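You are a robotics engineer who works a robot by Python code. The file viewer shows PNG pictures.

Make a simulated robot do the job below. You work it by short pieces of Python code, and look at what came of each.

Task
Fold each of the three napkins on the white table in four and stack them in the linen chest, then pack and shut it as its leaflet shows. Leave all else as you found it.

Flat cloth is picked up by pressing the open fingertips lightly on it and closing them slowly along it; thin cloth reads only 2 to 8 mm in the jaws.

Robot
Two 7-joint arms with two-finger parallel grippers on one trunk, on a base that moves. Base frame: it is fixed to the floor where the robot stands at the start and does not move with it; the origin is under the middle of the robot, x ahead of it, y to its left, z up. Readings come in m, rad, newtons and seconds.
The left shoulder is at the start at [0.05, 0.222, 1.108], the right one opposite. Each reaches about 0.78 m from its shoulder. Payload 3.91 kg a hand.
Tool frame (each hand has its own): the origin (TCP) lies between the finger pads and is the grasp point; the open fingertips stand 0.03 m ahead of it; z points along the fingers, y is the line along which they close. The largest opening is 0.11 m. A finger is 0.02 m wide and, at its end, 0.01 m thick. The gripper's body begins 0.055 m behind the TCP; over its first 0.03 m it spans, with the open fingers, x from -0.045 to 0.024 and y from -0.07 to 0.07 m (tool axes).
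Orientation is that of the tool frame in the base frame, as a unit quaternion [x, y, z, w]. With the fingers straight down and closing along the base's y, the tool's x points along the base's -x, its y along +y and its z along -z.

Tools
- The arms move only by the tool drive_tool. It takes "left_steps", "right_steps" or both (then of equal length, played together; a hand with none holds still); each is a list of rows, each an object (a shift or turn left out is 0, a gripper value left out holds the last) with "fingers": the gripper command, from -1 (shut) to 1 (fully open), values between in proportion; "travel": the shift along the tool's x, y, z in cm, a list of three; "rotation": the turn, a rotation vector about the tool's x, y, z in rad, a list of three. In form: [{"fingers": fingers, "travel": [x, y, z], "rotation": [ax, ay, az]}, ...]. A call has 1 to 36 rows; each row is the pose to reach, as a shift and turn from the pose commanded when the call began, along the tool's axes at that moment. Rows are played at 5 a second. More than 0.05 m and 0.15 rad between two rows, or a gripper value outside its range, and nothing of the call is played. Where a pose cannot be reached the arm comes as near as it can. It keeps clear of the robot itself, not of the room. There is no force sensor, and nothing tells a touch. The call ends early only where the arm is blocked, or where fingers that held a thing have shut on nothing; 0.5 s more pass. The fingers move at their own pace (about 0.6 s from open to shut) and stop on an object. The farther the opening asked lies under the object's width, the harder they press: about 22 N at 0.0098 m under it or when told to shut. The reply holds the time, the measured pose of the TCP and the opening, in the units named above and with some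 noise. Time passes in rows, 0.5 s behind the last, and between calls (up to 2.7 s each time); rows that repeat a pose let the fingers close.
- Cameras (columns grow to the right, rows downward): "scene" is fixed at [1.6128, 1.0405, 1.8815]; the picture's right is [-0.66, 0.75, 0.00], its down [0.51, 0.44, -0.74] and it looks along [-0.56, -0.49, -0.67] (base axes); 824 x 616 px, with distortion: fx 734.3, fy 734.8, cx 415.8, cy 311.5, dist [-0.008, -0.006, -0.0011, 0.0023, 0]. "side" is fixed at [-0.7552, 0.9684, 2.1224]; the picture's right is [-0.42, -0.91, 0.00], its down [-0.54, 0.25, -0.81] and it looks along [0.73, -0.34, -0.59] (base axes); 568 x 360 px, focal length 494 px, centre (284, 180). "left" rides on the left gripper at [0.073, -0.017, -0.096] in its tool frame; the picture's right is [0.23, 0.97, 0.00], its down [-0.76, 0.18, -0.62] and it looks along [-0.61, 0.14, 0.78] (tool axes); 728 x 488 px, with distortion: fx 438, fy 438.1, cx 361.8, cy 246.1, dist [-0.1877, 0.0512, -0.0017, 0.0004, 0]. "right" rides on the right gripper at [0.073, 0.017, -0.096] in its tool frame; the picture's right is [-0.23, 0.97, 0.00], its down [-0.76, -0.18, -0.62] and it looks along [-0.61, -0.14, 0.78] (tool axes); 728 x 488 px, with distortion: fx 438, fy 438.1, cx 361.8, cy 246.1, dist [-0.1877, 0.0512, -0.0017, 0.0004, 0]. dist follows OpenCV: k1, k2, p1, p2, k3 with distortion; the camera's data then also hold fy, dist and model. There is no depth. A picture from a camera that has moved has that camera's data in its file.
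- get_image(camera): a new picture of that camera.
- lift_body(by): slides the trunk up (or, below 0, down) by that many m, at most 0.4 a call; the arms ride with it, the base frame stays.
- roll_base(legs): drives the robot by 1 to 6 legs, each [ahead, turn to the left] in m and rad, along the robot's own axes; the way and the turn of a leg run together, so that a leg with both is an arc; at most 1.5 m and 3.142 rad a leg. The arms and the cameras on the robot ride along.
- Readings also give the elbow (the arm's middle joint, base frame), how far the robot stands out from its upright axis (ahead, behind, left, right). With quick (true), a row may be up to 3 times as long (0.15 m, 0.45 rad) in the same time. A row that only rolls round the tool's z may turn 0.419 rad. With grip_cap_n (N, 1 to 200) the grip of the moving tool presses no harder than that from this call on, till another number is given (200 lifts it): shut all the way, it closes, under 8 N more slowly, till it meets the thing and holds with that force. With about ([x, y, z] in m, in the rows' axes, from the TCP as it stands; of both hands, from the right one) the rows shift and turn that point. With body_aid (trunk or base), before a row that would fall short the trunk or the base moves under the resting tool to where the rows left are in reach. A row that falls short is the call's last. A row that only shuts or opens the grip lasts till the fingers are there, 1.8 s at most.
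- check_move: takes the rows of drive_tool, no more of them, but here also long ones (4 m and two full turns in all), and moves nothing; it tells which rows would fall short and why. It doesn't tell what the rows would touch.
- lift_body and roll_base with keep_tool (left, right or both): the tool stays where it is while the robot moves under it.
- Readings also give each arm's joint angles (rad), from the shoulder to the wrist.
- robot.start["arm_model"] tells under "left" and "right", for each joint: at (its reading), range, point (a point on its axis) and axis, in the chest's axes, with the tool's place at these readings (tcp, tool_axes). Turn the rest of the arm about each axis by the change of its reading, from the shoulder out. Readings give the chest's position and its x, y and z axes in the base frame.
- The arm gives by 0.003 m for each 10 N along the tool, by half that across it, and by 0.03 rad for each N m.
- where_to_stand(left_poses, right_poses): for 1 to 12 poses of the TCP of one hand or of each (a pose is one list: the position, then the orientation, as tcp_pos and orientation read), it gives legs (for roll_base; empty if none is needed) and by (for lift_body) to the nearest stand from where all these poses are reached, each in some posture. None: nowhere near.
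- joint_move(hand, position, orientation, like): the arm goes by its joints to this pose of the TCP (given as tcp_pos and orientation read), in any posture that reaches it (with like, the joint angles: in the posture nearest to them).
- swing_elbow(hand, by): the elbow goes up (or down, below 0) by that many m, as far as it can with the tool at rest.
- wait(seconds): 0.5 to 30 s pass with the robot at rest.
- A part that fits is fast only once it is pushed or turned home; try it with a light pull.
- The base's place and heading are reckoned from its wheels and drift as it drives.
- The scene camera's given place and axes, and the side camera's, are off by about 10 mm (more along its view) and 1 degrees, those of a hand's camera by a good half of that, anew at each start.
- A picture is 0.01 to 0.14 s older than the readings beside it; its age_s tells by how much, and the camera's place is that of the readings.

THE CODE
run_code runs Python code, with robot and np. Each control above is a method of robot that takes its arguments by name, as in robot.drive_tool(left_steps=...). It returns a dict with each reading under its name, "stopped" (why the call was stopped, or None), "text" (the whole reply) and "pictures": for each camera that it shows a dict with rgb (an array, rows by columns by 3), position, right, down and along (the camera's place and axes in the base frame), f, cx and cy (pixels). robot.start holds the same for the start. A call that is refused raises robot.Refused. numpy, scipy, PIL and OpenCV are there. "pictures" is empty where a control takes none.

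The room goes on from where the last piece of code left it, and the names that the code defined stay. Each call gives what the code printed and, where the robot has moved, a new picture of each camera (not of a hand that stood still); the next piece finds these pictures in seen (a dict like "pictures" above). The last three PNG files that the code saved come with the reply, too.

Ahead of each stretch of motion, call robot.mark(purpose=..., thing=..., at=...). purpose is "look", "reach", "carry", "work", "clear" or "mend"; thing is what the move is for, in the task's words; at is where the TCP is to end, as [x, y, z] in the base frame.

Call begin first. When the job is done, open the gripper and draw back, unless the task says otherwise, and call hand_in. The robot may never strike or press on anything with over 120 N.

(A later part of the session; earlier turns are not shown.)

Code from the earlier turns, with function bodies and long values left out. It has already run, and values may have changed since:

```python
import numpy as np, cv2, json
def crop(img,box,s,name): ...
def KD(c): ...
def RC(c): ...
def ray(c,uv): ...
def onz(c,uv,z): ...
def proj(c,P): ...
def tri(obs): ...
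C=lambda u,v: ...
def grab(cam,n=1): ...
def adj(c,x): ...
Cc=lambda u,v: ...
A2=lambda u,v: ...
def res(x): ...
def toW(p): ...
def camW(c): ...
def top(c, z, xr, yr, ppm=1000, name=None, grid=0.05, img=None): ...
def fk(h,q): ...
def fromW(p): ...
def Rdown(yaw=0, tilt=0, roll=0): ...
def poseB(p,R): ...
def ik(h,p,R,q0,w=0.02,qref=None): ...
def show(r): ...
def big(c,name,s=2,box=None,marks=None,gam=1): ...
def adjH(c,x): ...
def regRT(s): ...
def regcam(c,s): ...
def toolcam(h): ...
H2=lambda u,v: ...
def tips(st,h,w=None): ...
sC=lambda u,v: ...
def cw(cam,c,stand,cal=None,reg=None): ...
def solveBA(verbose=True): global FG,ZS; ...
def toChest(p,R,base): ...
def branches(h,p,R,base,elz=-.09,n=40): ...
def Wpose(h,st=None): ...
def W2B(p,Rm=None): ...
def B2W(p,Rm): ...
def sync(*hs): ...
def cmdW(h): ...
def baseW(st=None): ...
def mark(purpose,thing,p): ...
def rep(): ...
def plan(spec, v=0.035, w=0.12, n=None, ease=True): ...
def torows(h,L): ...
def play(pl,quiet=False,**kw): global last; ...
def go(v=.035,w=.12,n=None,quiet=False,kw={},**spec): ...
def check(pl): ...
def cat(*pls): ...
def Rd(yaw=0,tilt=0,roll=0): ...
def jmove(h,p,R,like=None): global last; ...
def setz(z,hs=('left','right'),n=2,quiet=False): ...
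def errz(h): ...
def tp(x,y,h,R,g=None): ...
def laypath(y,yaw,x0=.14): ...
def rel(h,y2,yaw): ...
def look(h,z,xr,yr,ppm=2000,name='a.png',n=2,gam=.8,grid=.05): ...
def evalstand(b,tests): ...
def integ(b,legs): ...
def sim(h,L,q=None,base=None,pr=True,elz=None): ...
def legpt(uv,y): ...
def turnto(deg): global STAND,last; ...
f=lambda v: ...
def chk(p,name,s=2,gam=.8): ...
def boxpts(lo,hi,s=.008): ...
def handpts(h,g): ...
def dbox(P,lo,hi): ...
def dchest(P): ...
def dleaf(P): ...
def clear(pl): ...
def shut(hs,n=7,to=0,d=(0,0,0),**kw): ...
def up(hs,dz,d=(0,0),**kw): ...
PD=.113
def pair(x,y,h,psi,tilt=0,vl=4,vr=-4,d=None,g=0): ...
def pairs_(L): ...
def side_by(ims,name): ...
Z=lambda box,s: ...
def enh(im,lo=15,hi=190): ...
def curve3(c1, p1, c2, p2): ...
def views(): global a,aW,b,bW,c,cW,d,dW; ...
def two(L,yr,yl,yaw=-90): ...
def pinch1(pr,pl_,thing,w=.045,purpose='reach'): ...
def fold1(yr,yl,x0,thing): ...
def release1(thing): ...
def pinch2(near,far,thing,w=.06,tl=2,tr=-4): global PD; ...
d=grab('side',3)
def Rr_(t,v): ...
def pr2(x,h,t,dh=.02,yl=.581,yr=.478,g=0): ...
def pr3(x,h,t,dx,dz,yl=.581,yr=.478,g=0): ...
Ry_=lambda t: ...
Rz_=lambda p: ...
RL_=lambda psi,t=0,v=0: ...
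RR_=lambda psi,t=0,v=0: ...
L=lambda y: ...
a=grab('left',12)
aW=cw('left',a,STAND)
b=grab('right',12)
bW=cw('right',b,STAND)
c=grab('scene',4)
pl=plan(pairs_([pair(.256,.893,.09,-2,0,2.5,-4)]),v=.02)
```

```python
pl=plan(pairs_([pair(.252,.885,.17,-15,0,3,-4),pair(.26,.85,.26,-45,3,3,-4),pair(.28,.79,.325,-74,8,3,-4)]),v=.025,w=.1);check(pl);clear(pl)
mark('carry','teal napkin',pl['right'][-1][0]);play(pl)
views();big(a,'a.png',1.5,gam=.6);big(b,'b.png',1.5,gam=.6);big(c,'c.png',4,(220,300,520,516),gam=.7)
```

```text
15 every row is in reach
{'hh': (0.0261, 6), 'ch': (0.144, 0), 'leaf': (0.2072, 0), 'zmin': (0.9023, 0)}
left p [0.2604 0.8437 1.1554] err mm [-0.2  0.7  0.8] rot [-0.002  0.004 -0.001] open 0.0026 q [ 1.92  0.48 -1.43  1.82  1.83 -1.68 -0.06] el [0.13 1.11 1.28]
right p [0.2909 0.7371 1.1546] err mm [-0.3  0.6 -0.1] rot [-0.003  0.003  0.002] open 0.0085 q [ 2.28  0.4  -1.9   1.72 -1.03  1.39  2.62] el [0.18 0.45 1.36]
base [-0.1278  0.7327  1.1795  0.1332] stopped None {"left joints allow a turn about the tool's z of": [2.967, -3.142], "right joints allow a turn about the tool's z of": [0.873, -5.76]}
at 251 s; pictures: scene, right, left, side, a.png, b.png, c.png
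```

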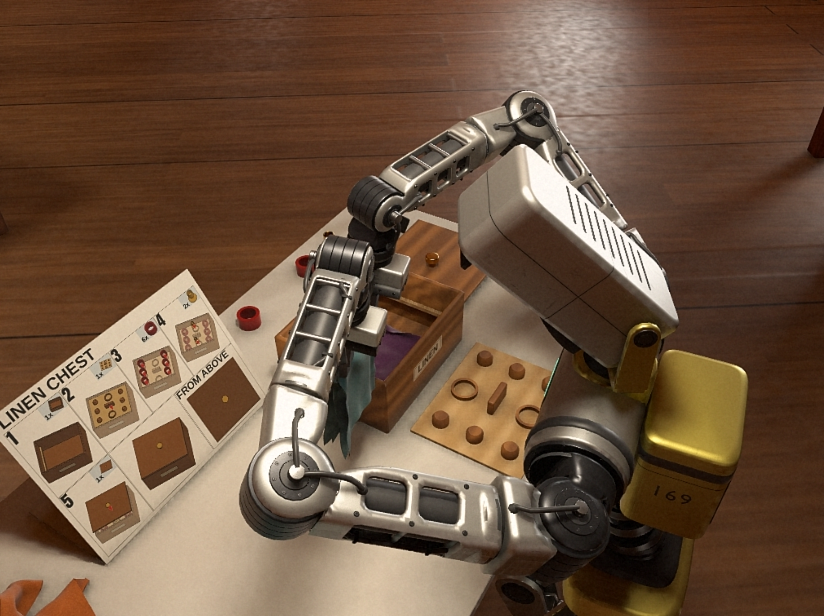

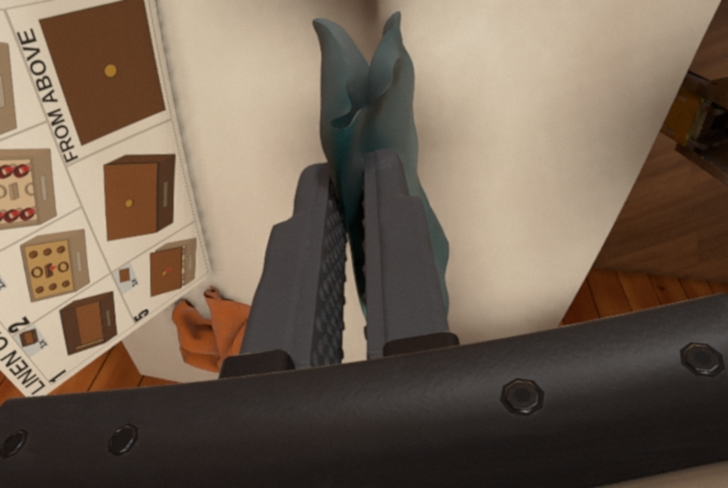

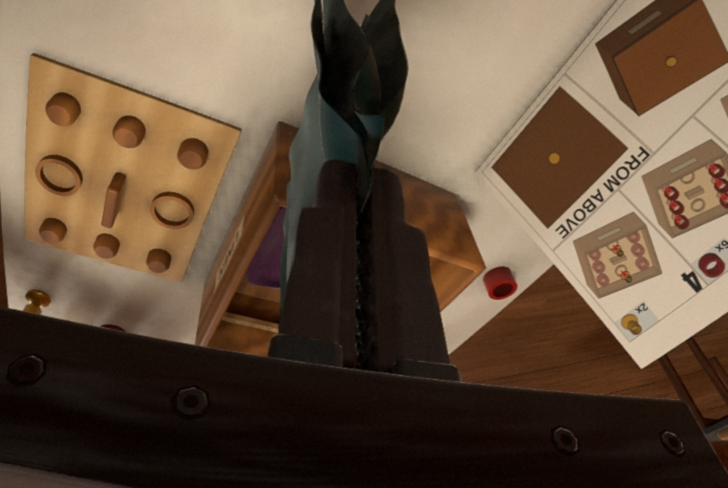

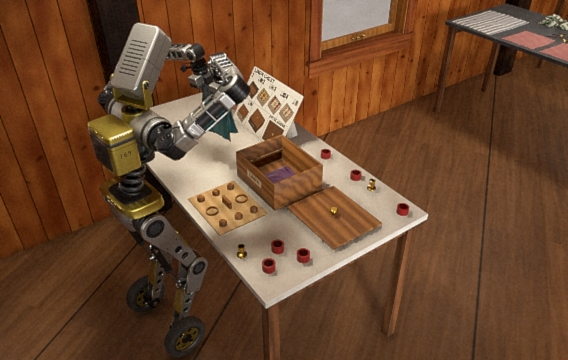

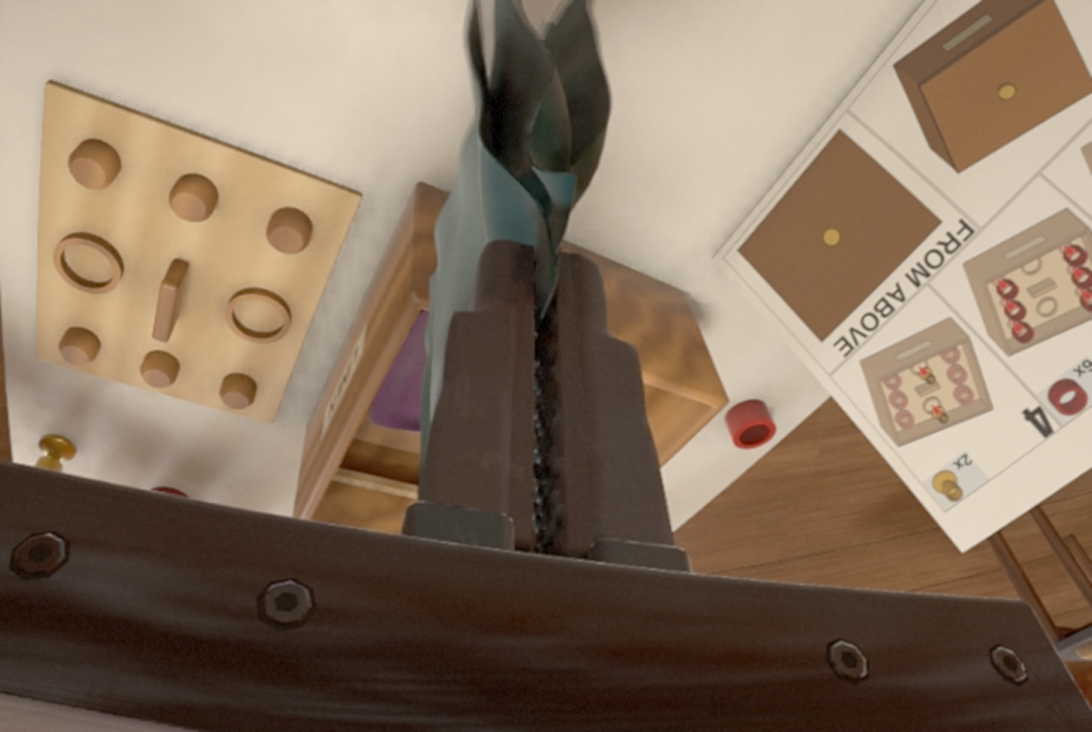

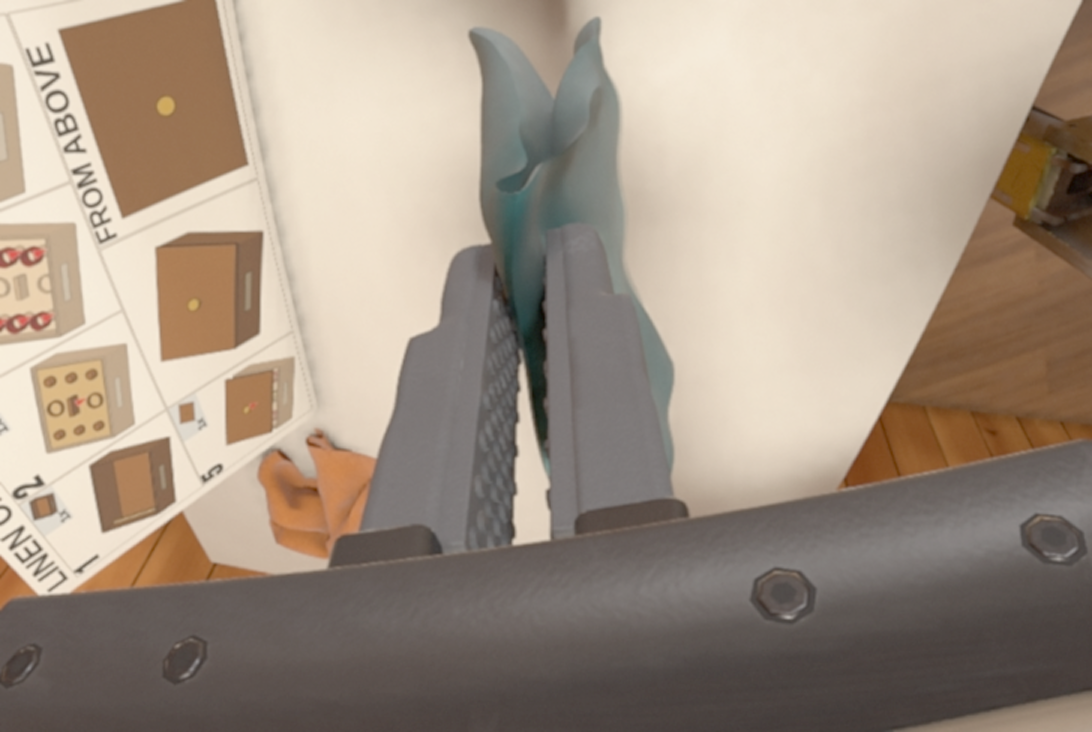

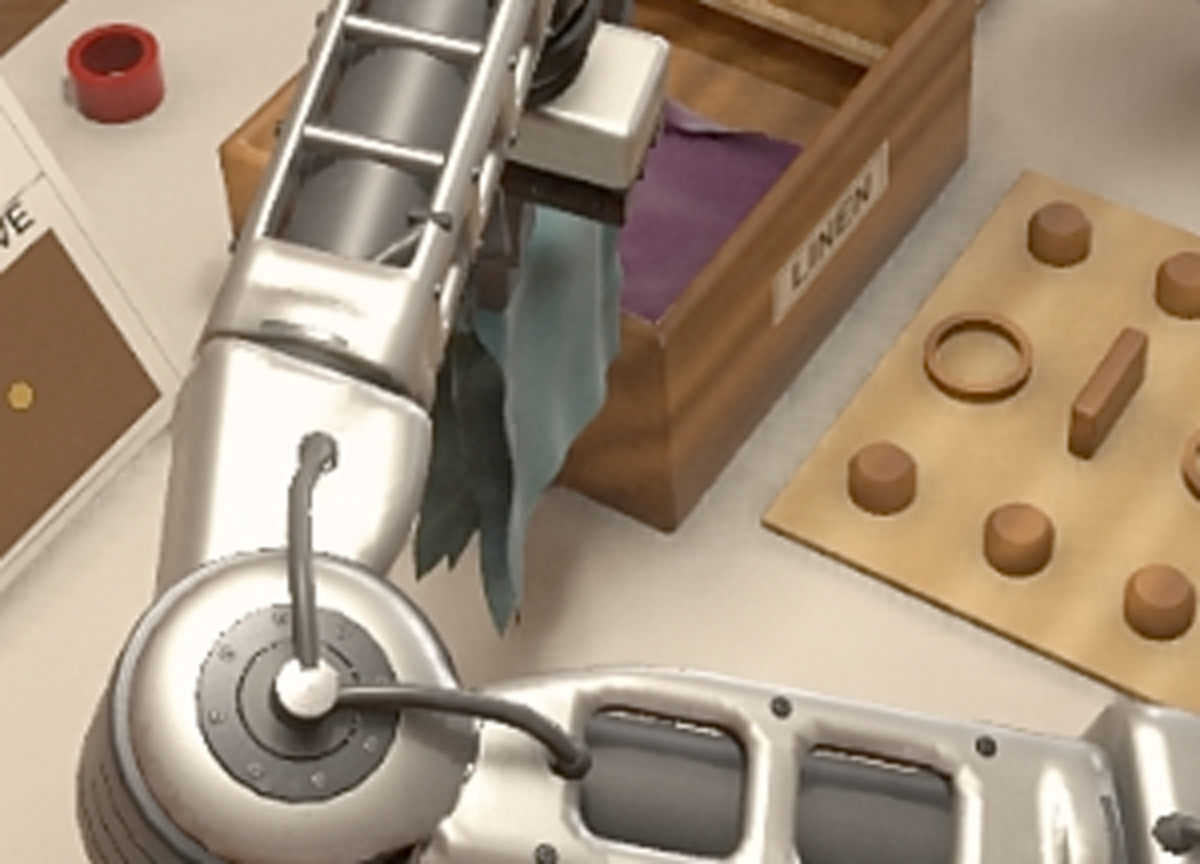

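```python
mark('carry','teal napkin',np.array([.48,.475,1.01]))
turnto(-7.5)
YC=.53
pl=plan(pairs_([pair(.36,.57,.325,-90,15,3,-4),pair(.43,YC,.29,-90,22,3,-4),pair(.487,YC,.195,-90,27,3,-4)]),v=.022,w=.1);check(pl);clear(pl)
mark('carry','teal napkin',pl['right'][-1][0]);play(pl)
views();big(a,'a.png',1.5,gam=.6);big(b,'b.png',1.5,gam=.6);big(d,'d.png',6,(230,120,340,210),gam=.6)
```

```text
left p [0.2758 0.737  1.155 ] err mm [0. 0. 0.] rot [0. 0. 0.] open 0.0026 q [ 1.92  0.48 -1.43  1.82  1.83 -1.68 -0.06] el [0.22 1.03 1.28]
right p [0.2778 0.6267 1.1545] err mm [0. 0. 0.] rot [0. 0. 0.] open 0.0085 q [ 2.28  0.4  -1.9   1.72 -1.03  1.39  2.61] el [0.1  0.38 1.36]
base [-0.1278  0.7325  1.1795 -0.1368] stopped None {}
17 every row is in reach
{'hh': (0.0272, 0), 'ch': (0.076, 16), 'leaf': (0.136, 16), 'zmin': (0.9898, 16)}
left p [0.473  0.5853 1.021 ] err mm [-0.4  0.2 -0.7] rot [-0.002 -0.003  0.002] open 0.0026 q [ 1.66 -0.18 -1.74  0.75  1.37 -1.24 -0.45] el [0.23 0.84 1.2 ]
right p [0.4738 0.4751 1.0223] err mm [0.4 0.7 0.6] rot [0.001 0.001 0.002] open 0.0081 q [ 1.86  0.52 -2.04  1.25 -1.43  0.92  2.15] el [0.13 0.34 1.25]
base [-0.1278  0.7328  1.1789 -0.1368] stopped None {"left joints allow a turn about the tool's z of": [2.443, -3.491], "right joints allow a turn about the tool's z of": [0.873, -5.061]}
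at 257 s; pictures: scene, right, left, side, a.png, b.png, d.png
```

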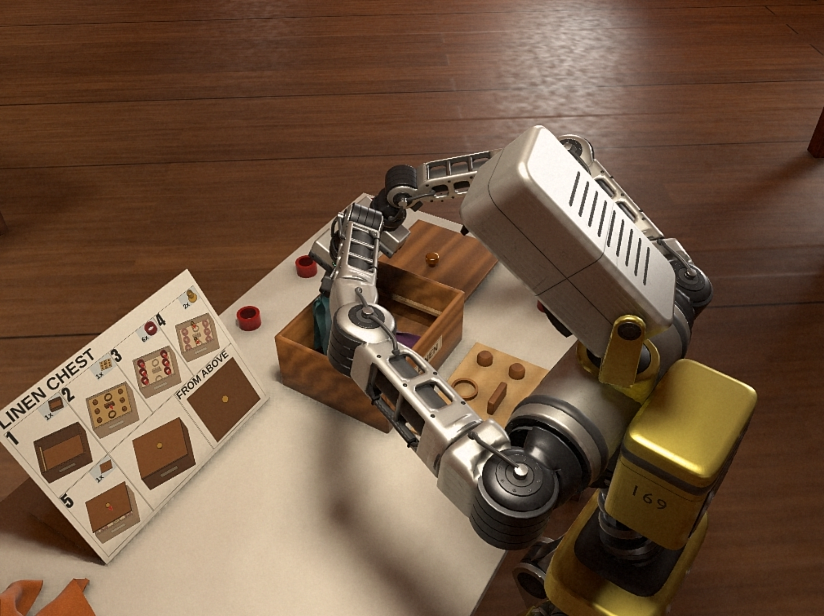

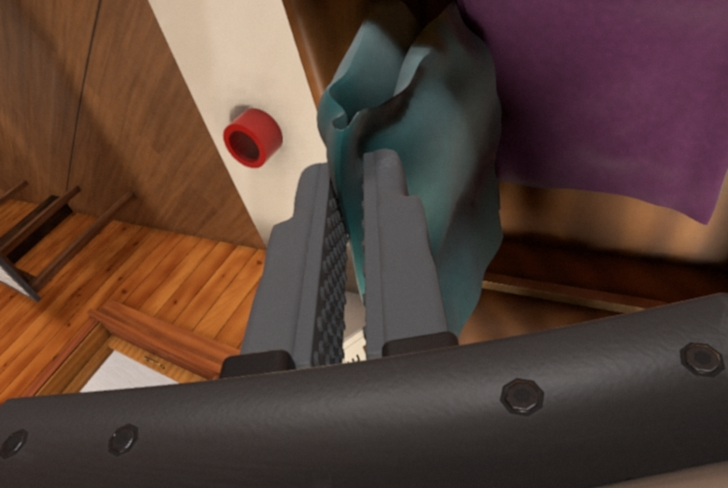

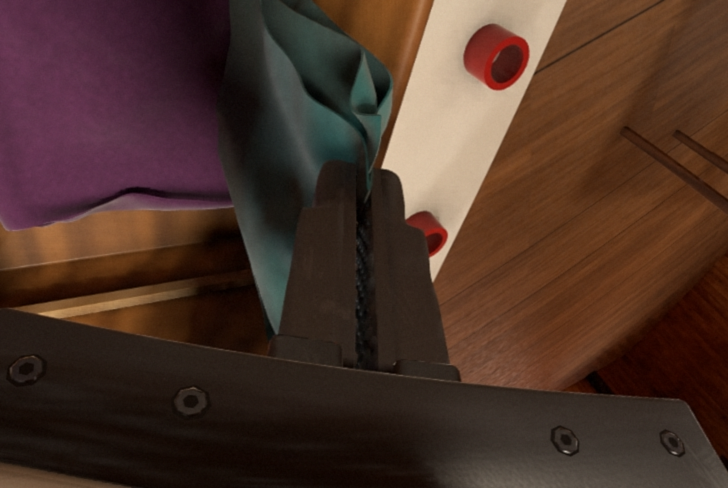

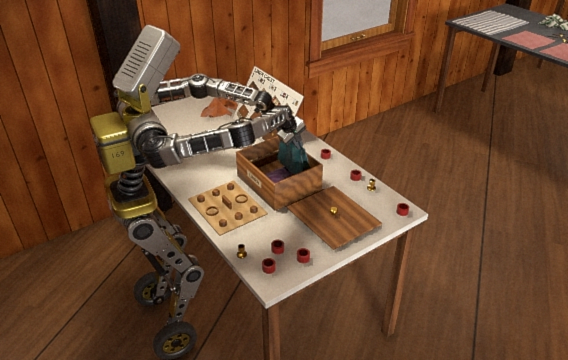

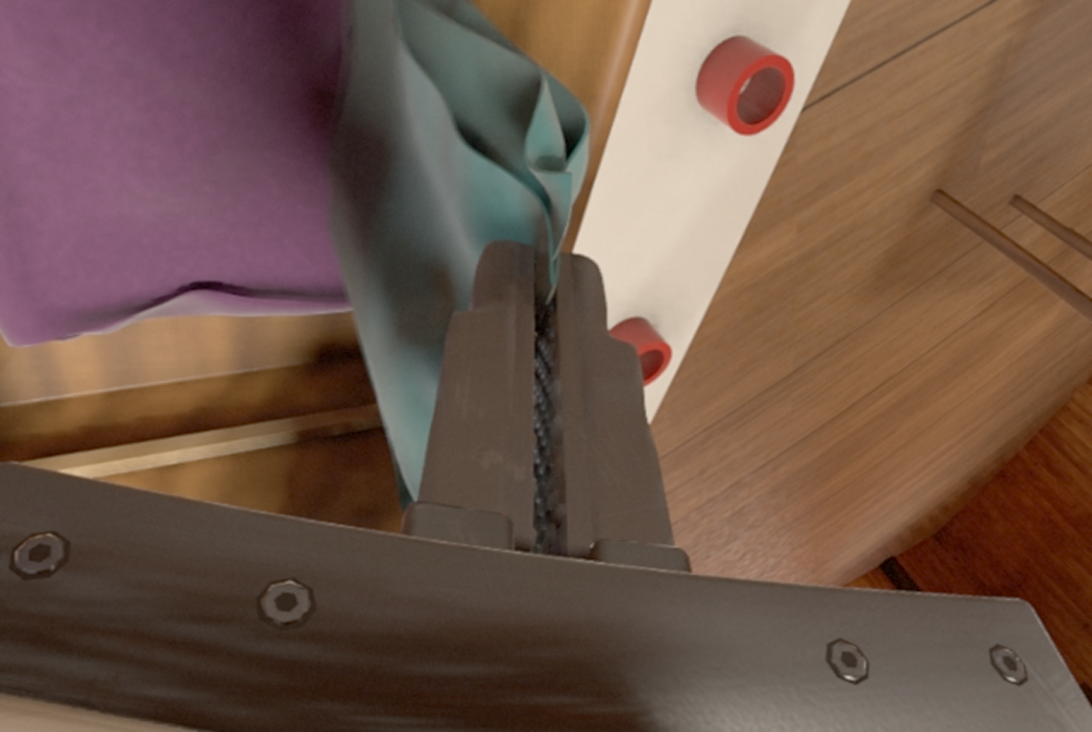

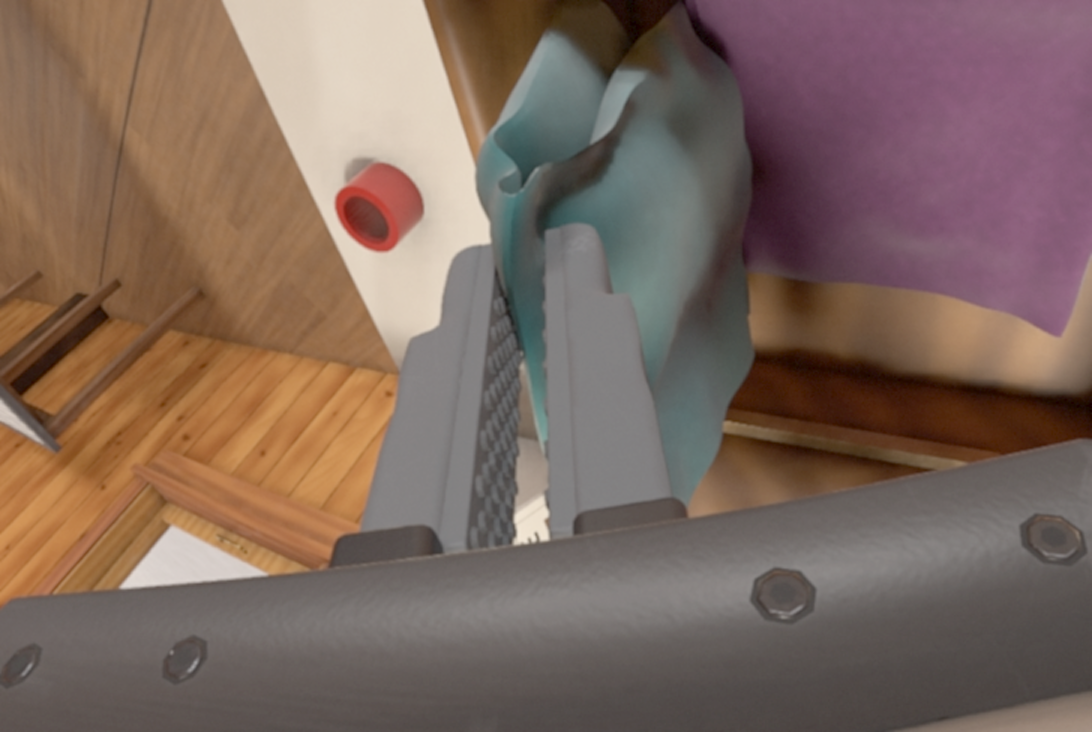

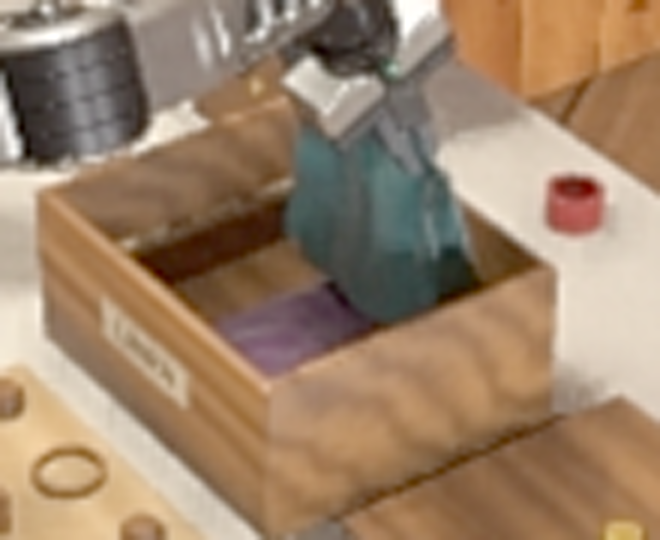

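```python
P=lambda x,h,t,g=0,y=YC,d=None:pair(x,y,h,-90,t,3,-4,g=g,d=d)
pl=plan(pairs_([P(.513,.172,31),P(.512,.15,30),P(.475,.135,22),P(.425,.10,11),P(.386,.058,2),P(.378,.046,0)]),v=.016);check(pl);clear(pl)
for i in range(len(pl['left'])):
    print(np.round(pl['left'][i][0],3),end=' ');clear({h:pl[h][i:i+1] for h in pl})
```

```text
15 every row is in reach
{'hh': (0.0276, 4), 'ch': (0.008, 14), 'leaf': (0.1226, 3), 'zmin': (0.8453, 14)}
[0.482 0.585 1.017] {'hh': (0.0276, 0), 'ch': (0.0683, 0), 'leaf': (0.1265, 0), 'zmin': (0.9855, 0)}
[0.494 0.585 1.007] {'hh': (0.0276, 0), 'ch': (0.0529, 0), 'leaf': (0.1256, 0), 'zmin': (0.975, 0)}
[0.498 0.585 0.994] {'hh': (0.0276, 0), 'ch': (0.04, 0), 'leaf': (0.1253, 0), 'zmin': (0.9621, 0)}
[0.497 0.585 0.977] {'hh': (0.0276, 0), 'ch': (0.0262, 0), 'leaf': (0.1226, 0), 'zmin': (0.9458, 0)}
[0.489 0.585 0.97 ] {'hh': (0.0276, 0), 'ch': (0.0264, 0), 'leaf': (0.1231, 0), 'zmin': (0.9385, 0)}
[0.471 0.585 0.966] {'hh': (0.0276, 0), 'ch': (0.0423, 0), 'leaf': (0.1259, 0), 'zmin': (0.9335, 0)}
[0.457 0.585 0.959] {'hh': (0.0276, 0), 'ch': (0.0572, 0), 'leaf': (0.1265, 0), 'zmin': (0.9266, 0)}
[0.444 0.585 0.95 ] {'hh': (0.0276, 0), 'ch': (0.069, 0), 'leaf': (0.1308, 0), 'zmin': (0.918, 0)}
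[0.432 0.585 0.941] {'hh': (0.0276, 0), 'ch': (0.0655, 0), 'leaf': (0.1379, 0), 'zmin': (0.9084, 0)}
[0.42  0.585 0.93 ] {'hh': (0.0276, 0), 'ch': (0.0545, 0), 'leaf': (0.1442, 0), 'zmin': (0.8983, 0)}
[0.41  0.585 0.92 ] {'hh': (0.0276, 0), 'ch': (0.043, 0), 'leaf': (0.1494, 0), 'zmin': (0.8877, 0)}
[0.4   0.585 0.908] {'hh': (0.0276, 0), 'ch': (0.0315, 0), 'leaf': (0.1507, 0), 'zmin': (0.8763, 0)}
[0.39  0.585 0.895] {'hh': (0.0276, 0), 'ch': (0.0203, 0), 'leaf': (0.1495, 0), 'zmin': (0.8643, 0)}
[0.382 0.585 0.883] {'hh': (0.0276, 0), 'ch': (0.0108, 0), 'leaf': (0.1476, 0), 'zmin': (0.8519, 0)}
[0.378 0.585 0.876] {'hh': (0.0276, 0), 'ch': (0.008, 0), 'leaf': (0.1462, 0), 'zmin': (0.8453, 0)}
at 257 s; pictures: scene, side
```

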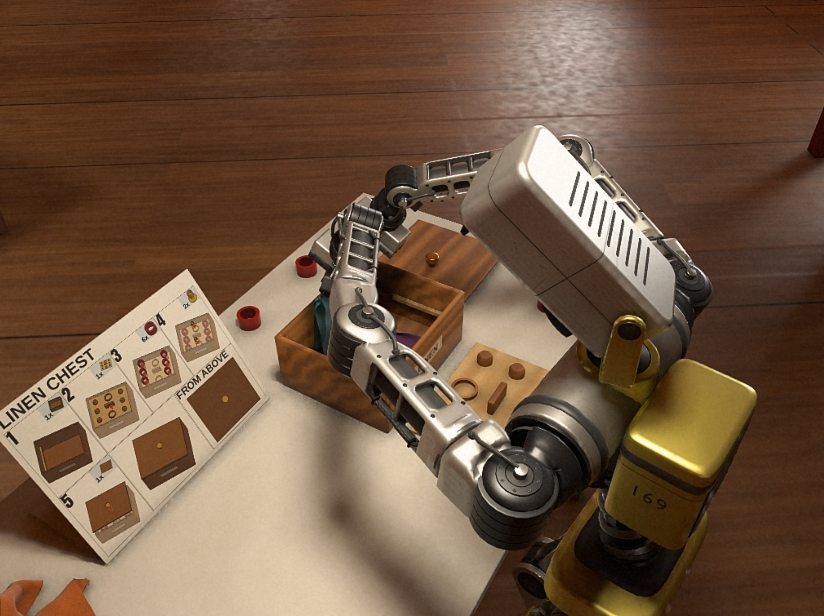

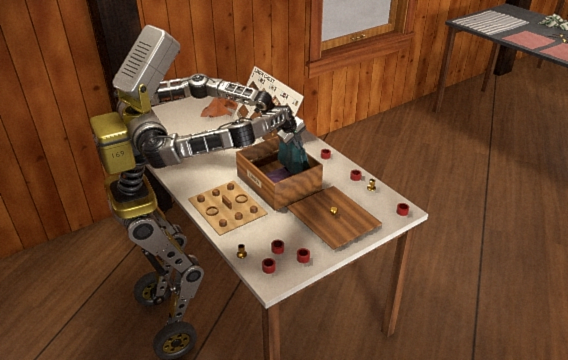

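```python
mark('carry','teal napkin',pl['right'][-1][0]);play(pl)
views();big(a,'a.png',1.5,gam=.55);big(b,'b.png',1.5,gam=.55);
A=look('left',.818,(.29,.55),(.39,.68),2000,'c.png',gam=.5,grid=.025);B=look('right',.818,(.29,.55),(.39,.68),2000,'d.png',gam=.5,grid=.025)
from PIL import Image
Image.fromarray(np.hstack([np.array(Image.open('c.png').convert('RGB')),np.array(Image.open('d.png').convert('RGB'))])).save('c.png')
big(a,'a.png',1.5,gam=.55);big(b,'b.png',1.5,gam=.55)
```

```text
left p [0.3779 0.5849 0.8762] err mm [-0.1 -0.2  0.2] rot [0.002 0.003 0.003] open 0.0026 q [ 1.37 -0.21 -1.67  0.68  1.52 -1.34 -0.53] el [0.22 0.83 1.12]
right p [0.3782 0.4748 0.8765] err mm [0.2 0.5 0.6] rot [-0.001  0.001  0.003] open 0.0085 q [ 1.63  0.49 -2.11  1.23 -1.26  1.08  2.07] el [0.14 0.35 1.19]
base [-0.1279  0.7326  1.1816 -0.1368] stopped None {"left joints allow a turn about the tool's z of": [2.443, -3.491], "right joints allow a turn about the tool's z of": [1.047, -5.061]}
at 261 s; pictures: scene, right, left, side, c.png, a.png, b.png
```

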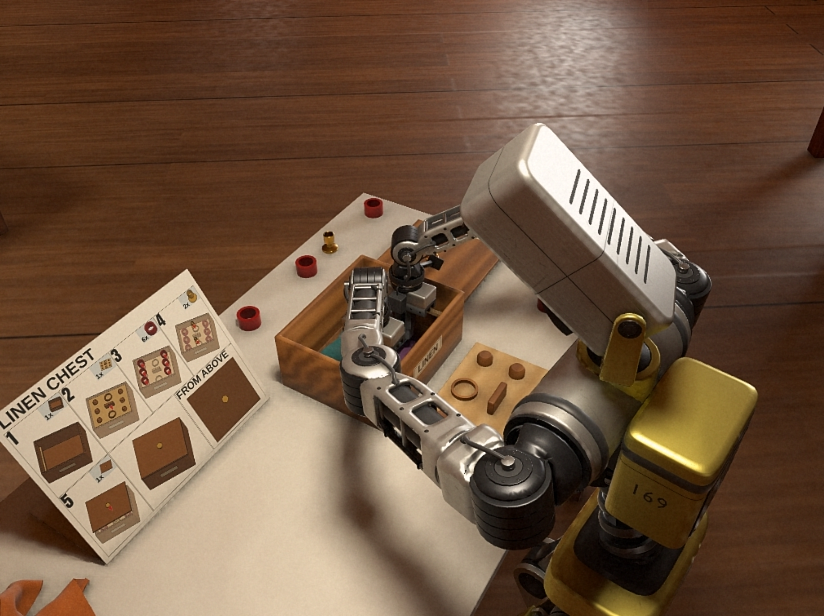

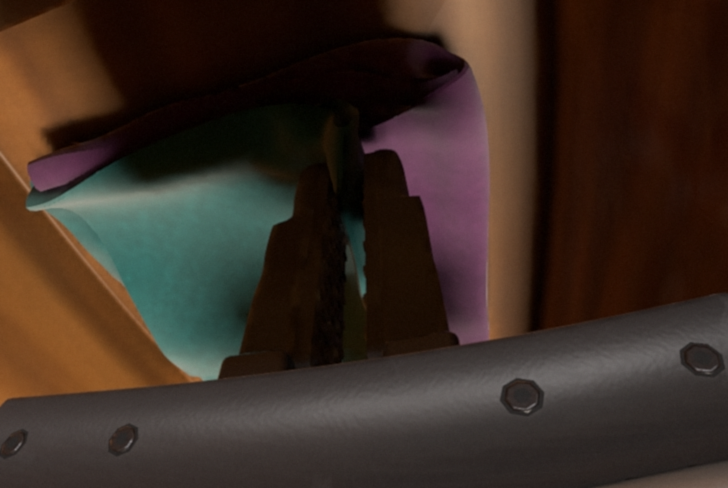

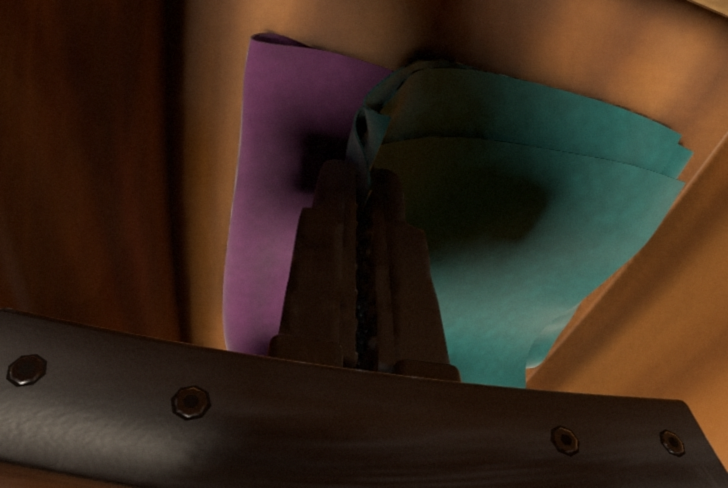

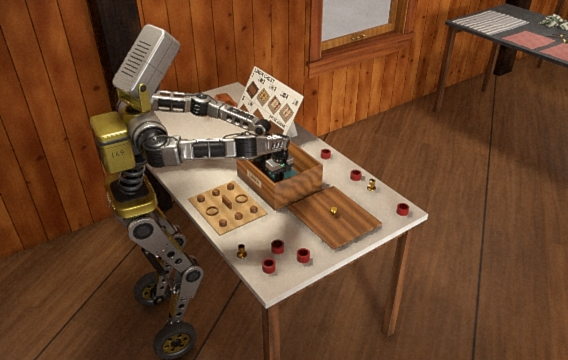

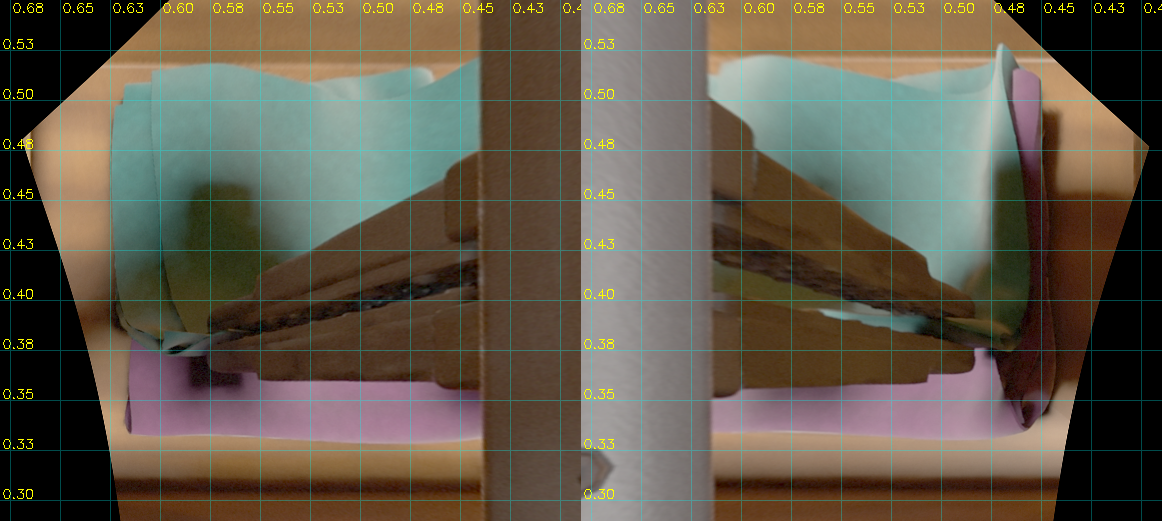

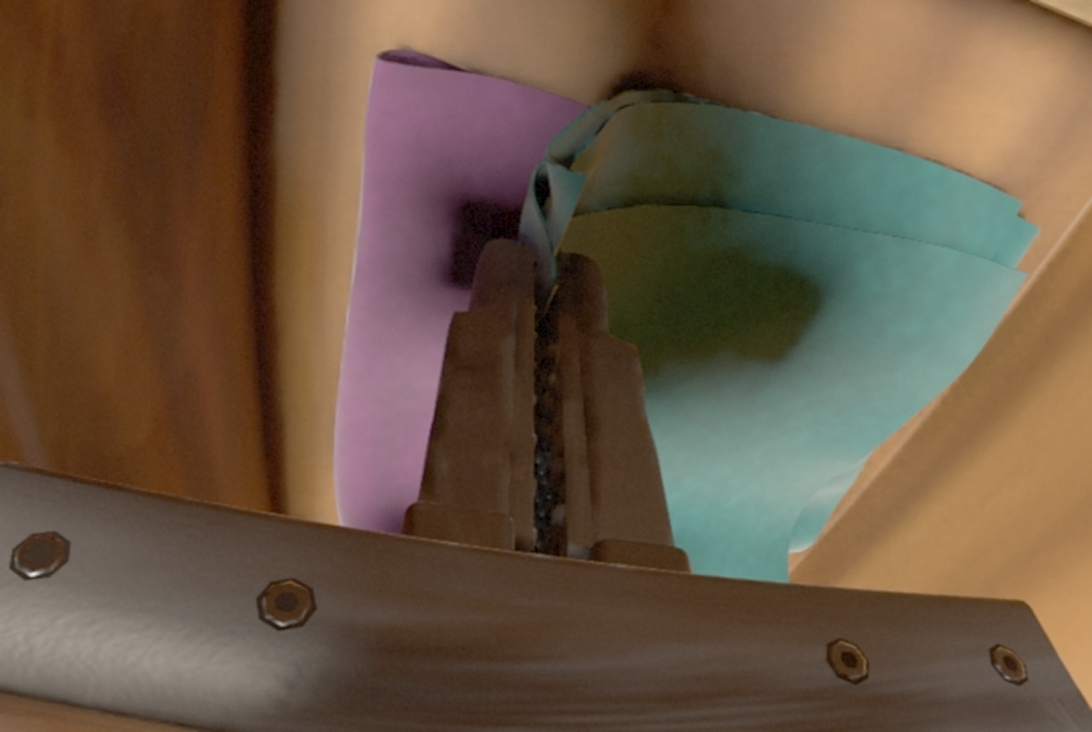

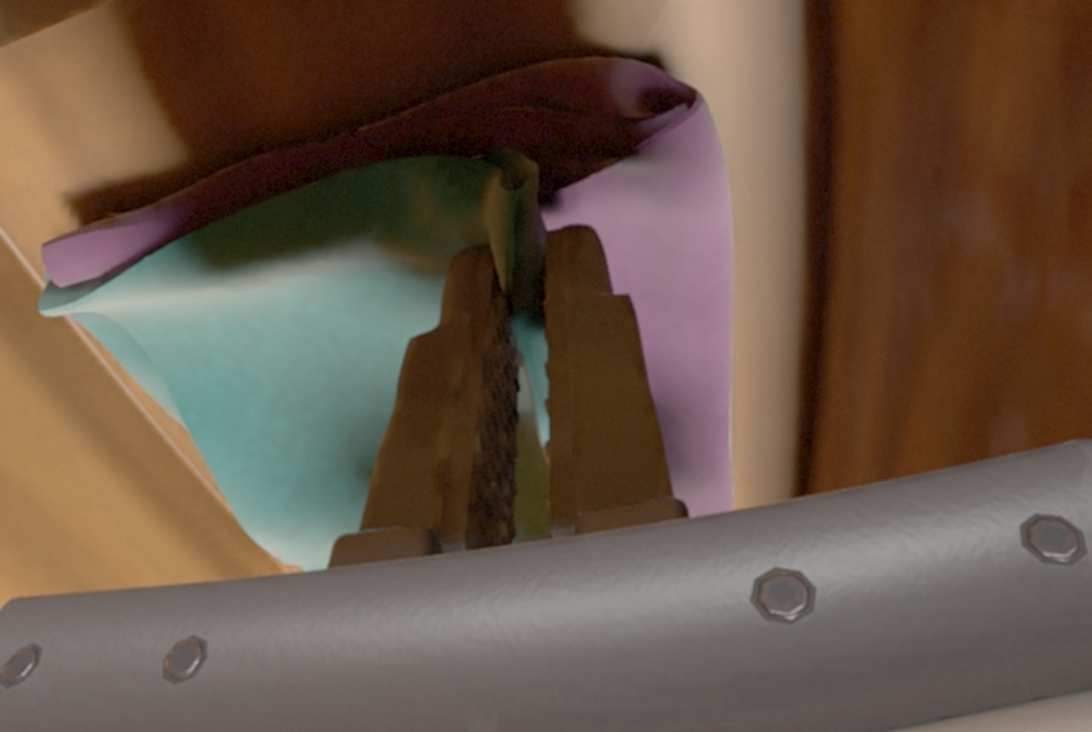

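```python
pl=plan(pairs_([P(.378,.0455,0,g=.03),P(.374,.056,-1,g=.034,d=PD+.002),P(.366,.064,-2,g=.034,d=PD+.004),P(.347,.069,-3,g=.03,d=PD+.006)]),v=[.001,.008,.008,.012],n=7);check(pl);clear(pl)
for r_ in pl['right']: print(np.round(r_[0],3),round(r_[2],3))
mark('clear','teal napkin',pl['right'][-1][0]);play(pl)
def chestviews(z):
    views()
    look('left',z,(.29,.55),(.39,.68),2000,'c.png',gam=.5,grid=.025);look('right',z,(.29,.55),(.39,.68),2000,'d.png',gam=.5,grid=.025)
    Image.fromarray(np.hstack([np.array(Image.open('c.png').convert('RGB')),np.array(Image.open('d.png').convert('RGB'))])).save('c.png')
    big(a,'a.png',1.5,gam=.55);big(b,'b.png',1.5,gam=.55)
chestviews(.818)
```

```text
7 every row is in reach
{'hh': (0.0276, 0), 'ch': (0.0079, 1), 'leaf': (0.146, 0), 'zmin': (0.8449, 0)}
[0.378 0.474 0.876] 0.013
[0.378 0.474 0.877] 0.031
[0.375 0.473 0.885] 0.034
[0.371 0.473 0.891] 0.034
[0.365 0.472 0.895] 0.033
[0.355 0.472 0.898] 0.031
[0.349 0.471 0.899] 0.03
left p [0.3481 0.589  0.8994] err mm [-0.4  0.9  0.5] rot [ 0.003 -0.003  0.003] open 0.0307 q [ 1.43 -0.12 -1.68  0.92  1.57 -1.39 -0.39] el [0.23 0.85 1.14]
right p [0.3486 0.4715 0.8995] err mm [0.  0.2 0.6] rot [-0.002 -0.003  0.003] open 0.0303 q [ 1.71  0.57 -2.12  1.38 -1.26  1.14  2.13] el [0.13 0.33 1.21]
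base [-0.1278  0.7327  1.1795 -0.1368] stopped None {"left joints allow a turn about the tool's z of": [2.443, -3.316], "right joints allow a turn about the tool's z of": [1.047, -5.061]}
at 263 s; pictures: scene, right, left, side, c.png, a.png, b.png
```

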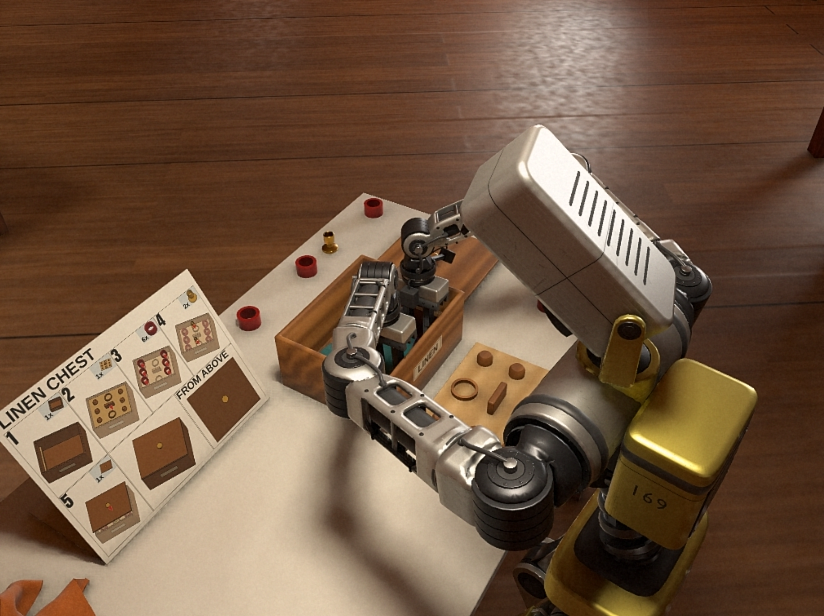

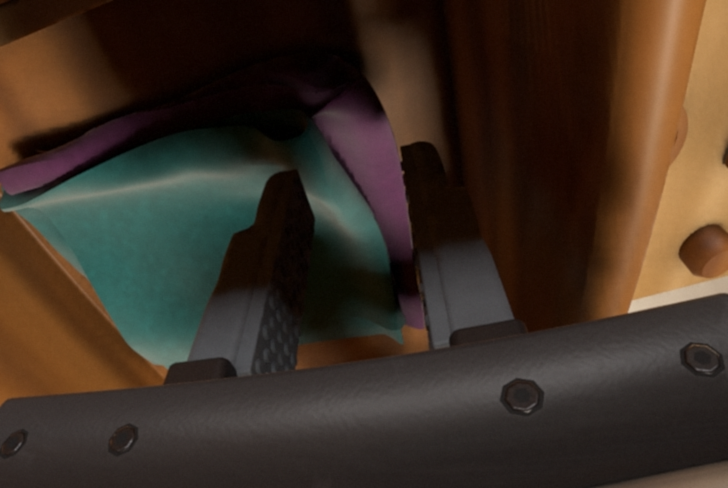

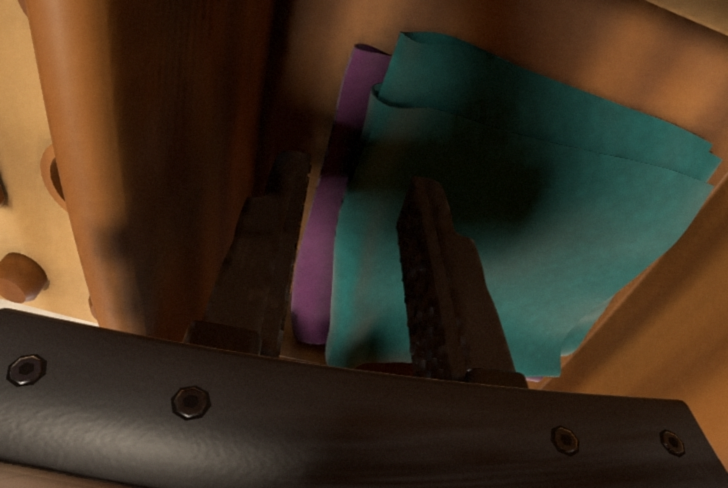

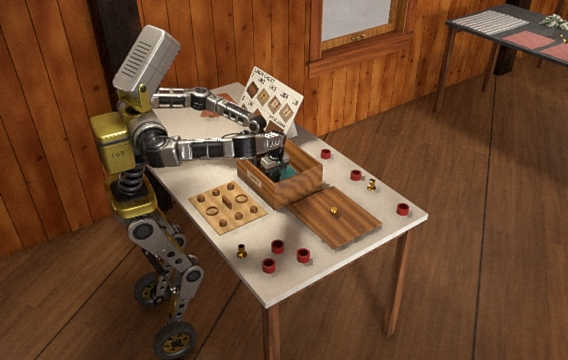

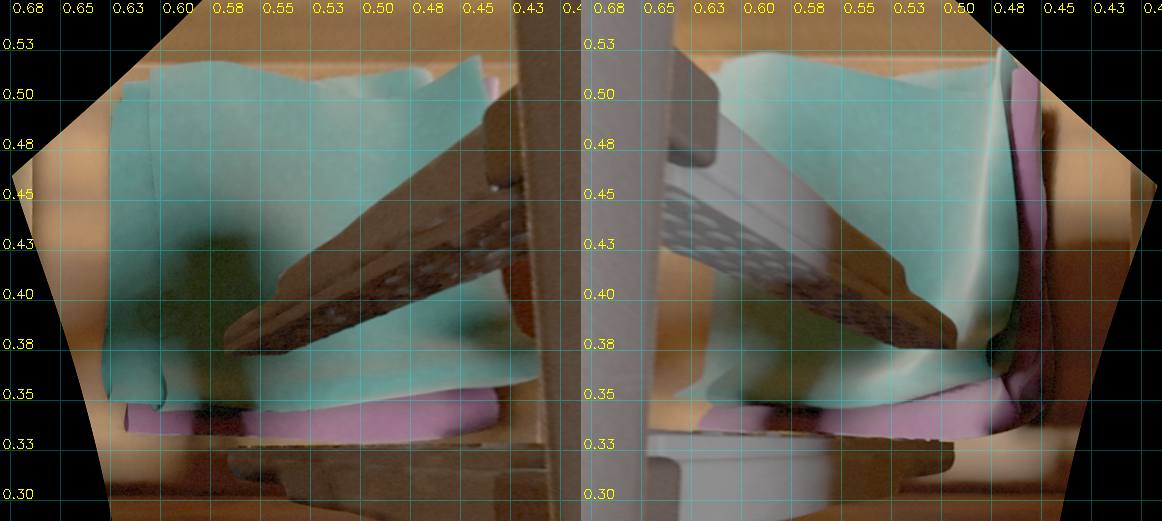

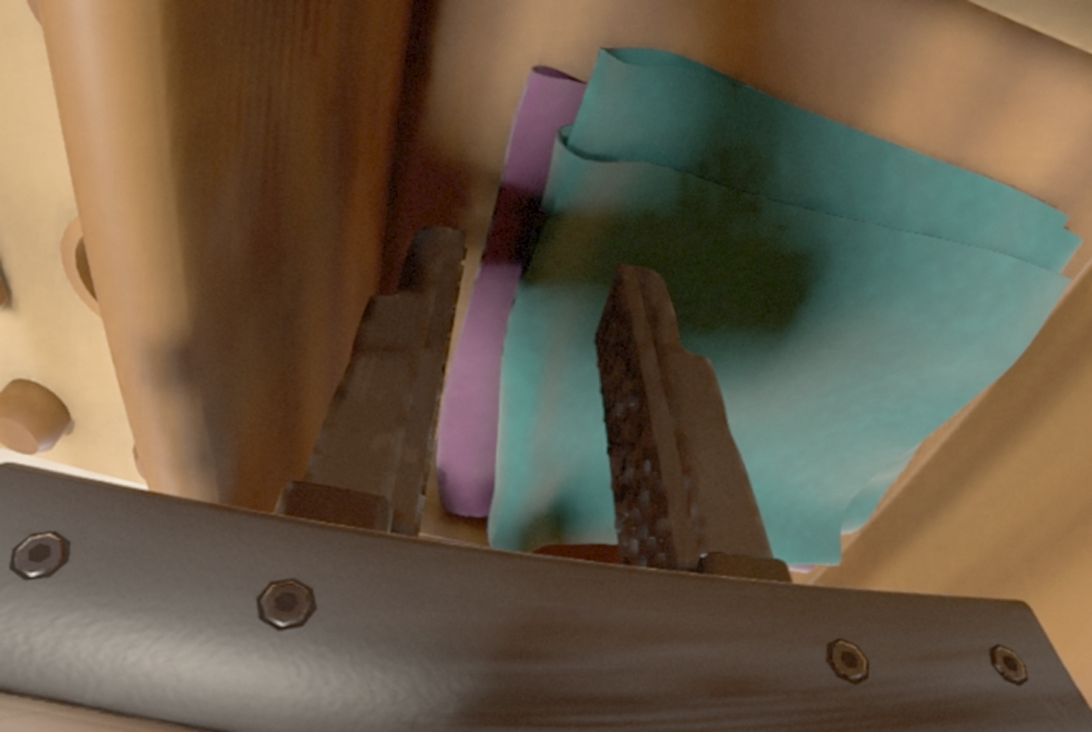

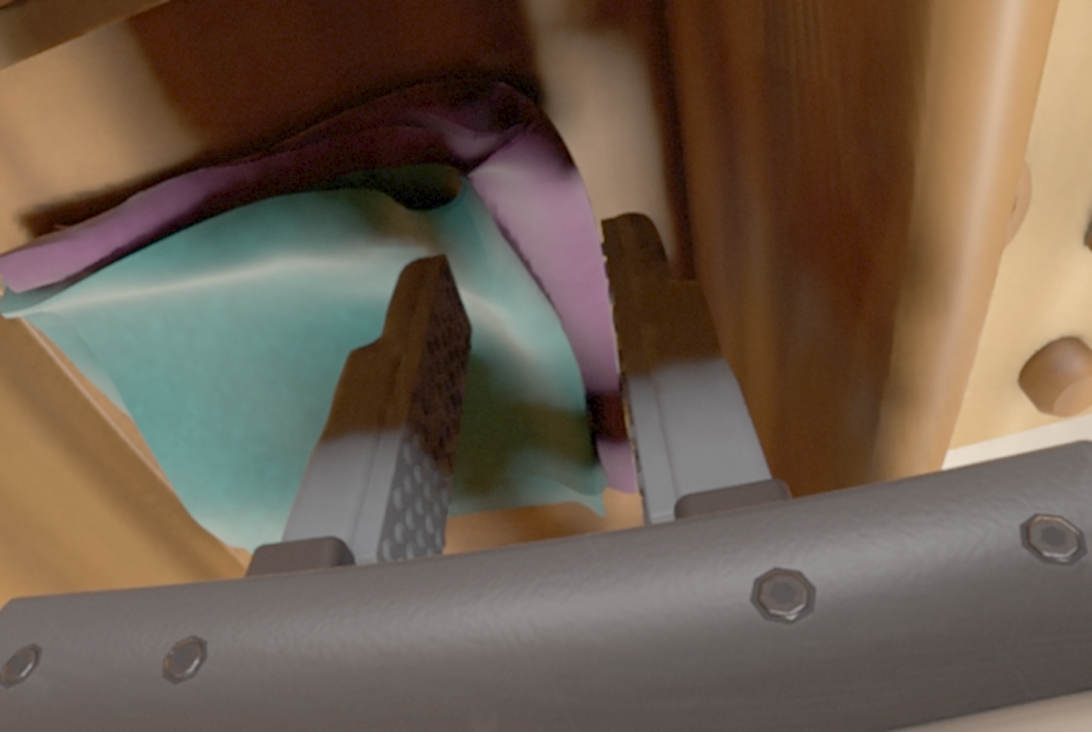

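```python
a=grab('left',8);b=grab('right',8);d=grab('side',8);c=grab('scene',8)
big(b,'b.png',4,(180,30,460,260),gam=.4);big(a,'a.png',4,(260,240,460,390),gam=.4);big(d,'d.png',12,(250,145,320,195),gam=.5)
for z in(.83,.84,.85,.86):
    p=onz(bW,np.array([[462/1.5,180/1.5]]),z)[0];print(z,p,proj(aW,p))
```

```text
0.83 [0.3614 0.4666 0.83  ] [340.8531 329.503 ]
0.84 [0.3597 0.4622 0.84  ] [334.8189 347.4201]
0.85 [0.3579 0.4579 0.85  ] [328.6073 365.847 ]
0.86 [0.3562 0.4535 0.86  ] [322.2254 384.761 ]
at 263 s; pictures: b.png, a.png, d.png
```

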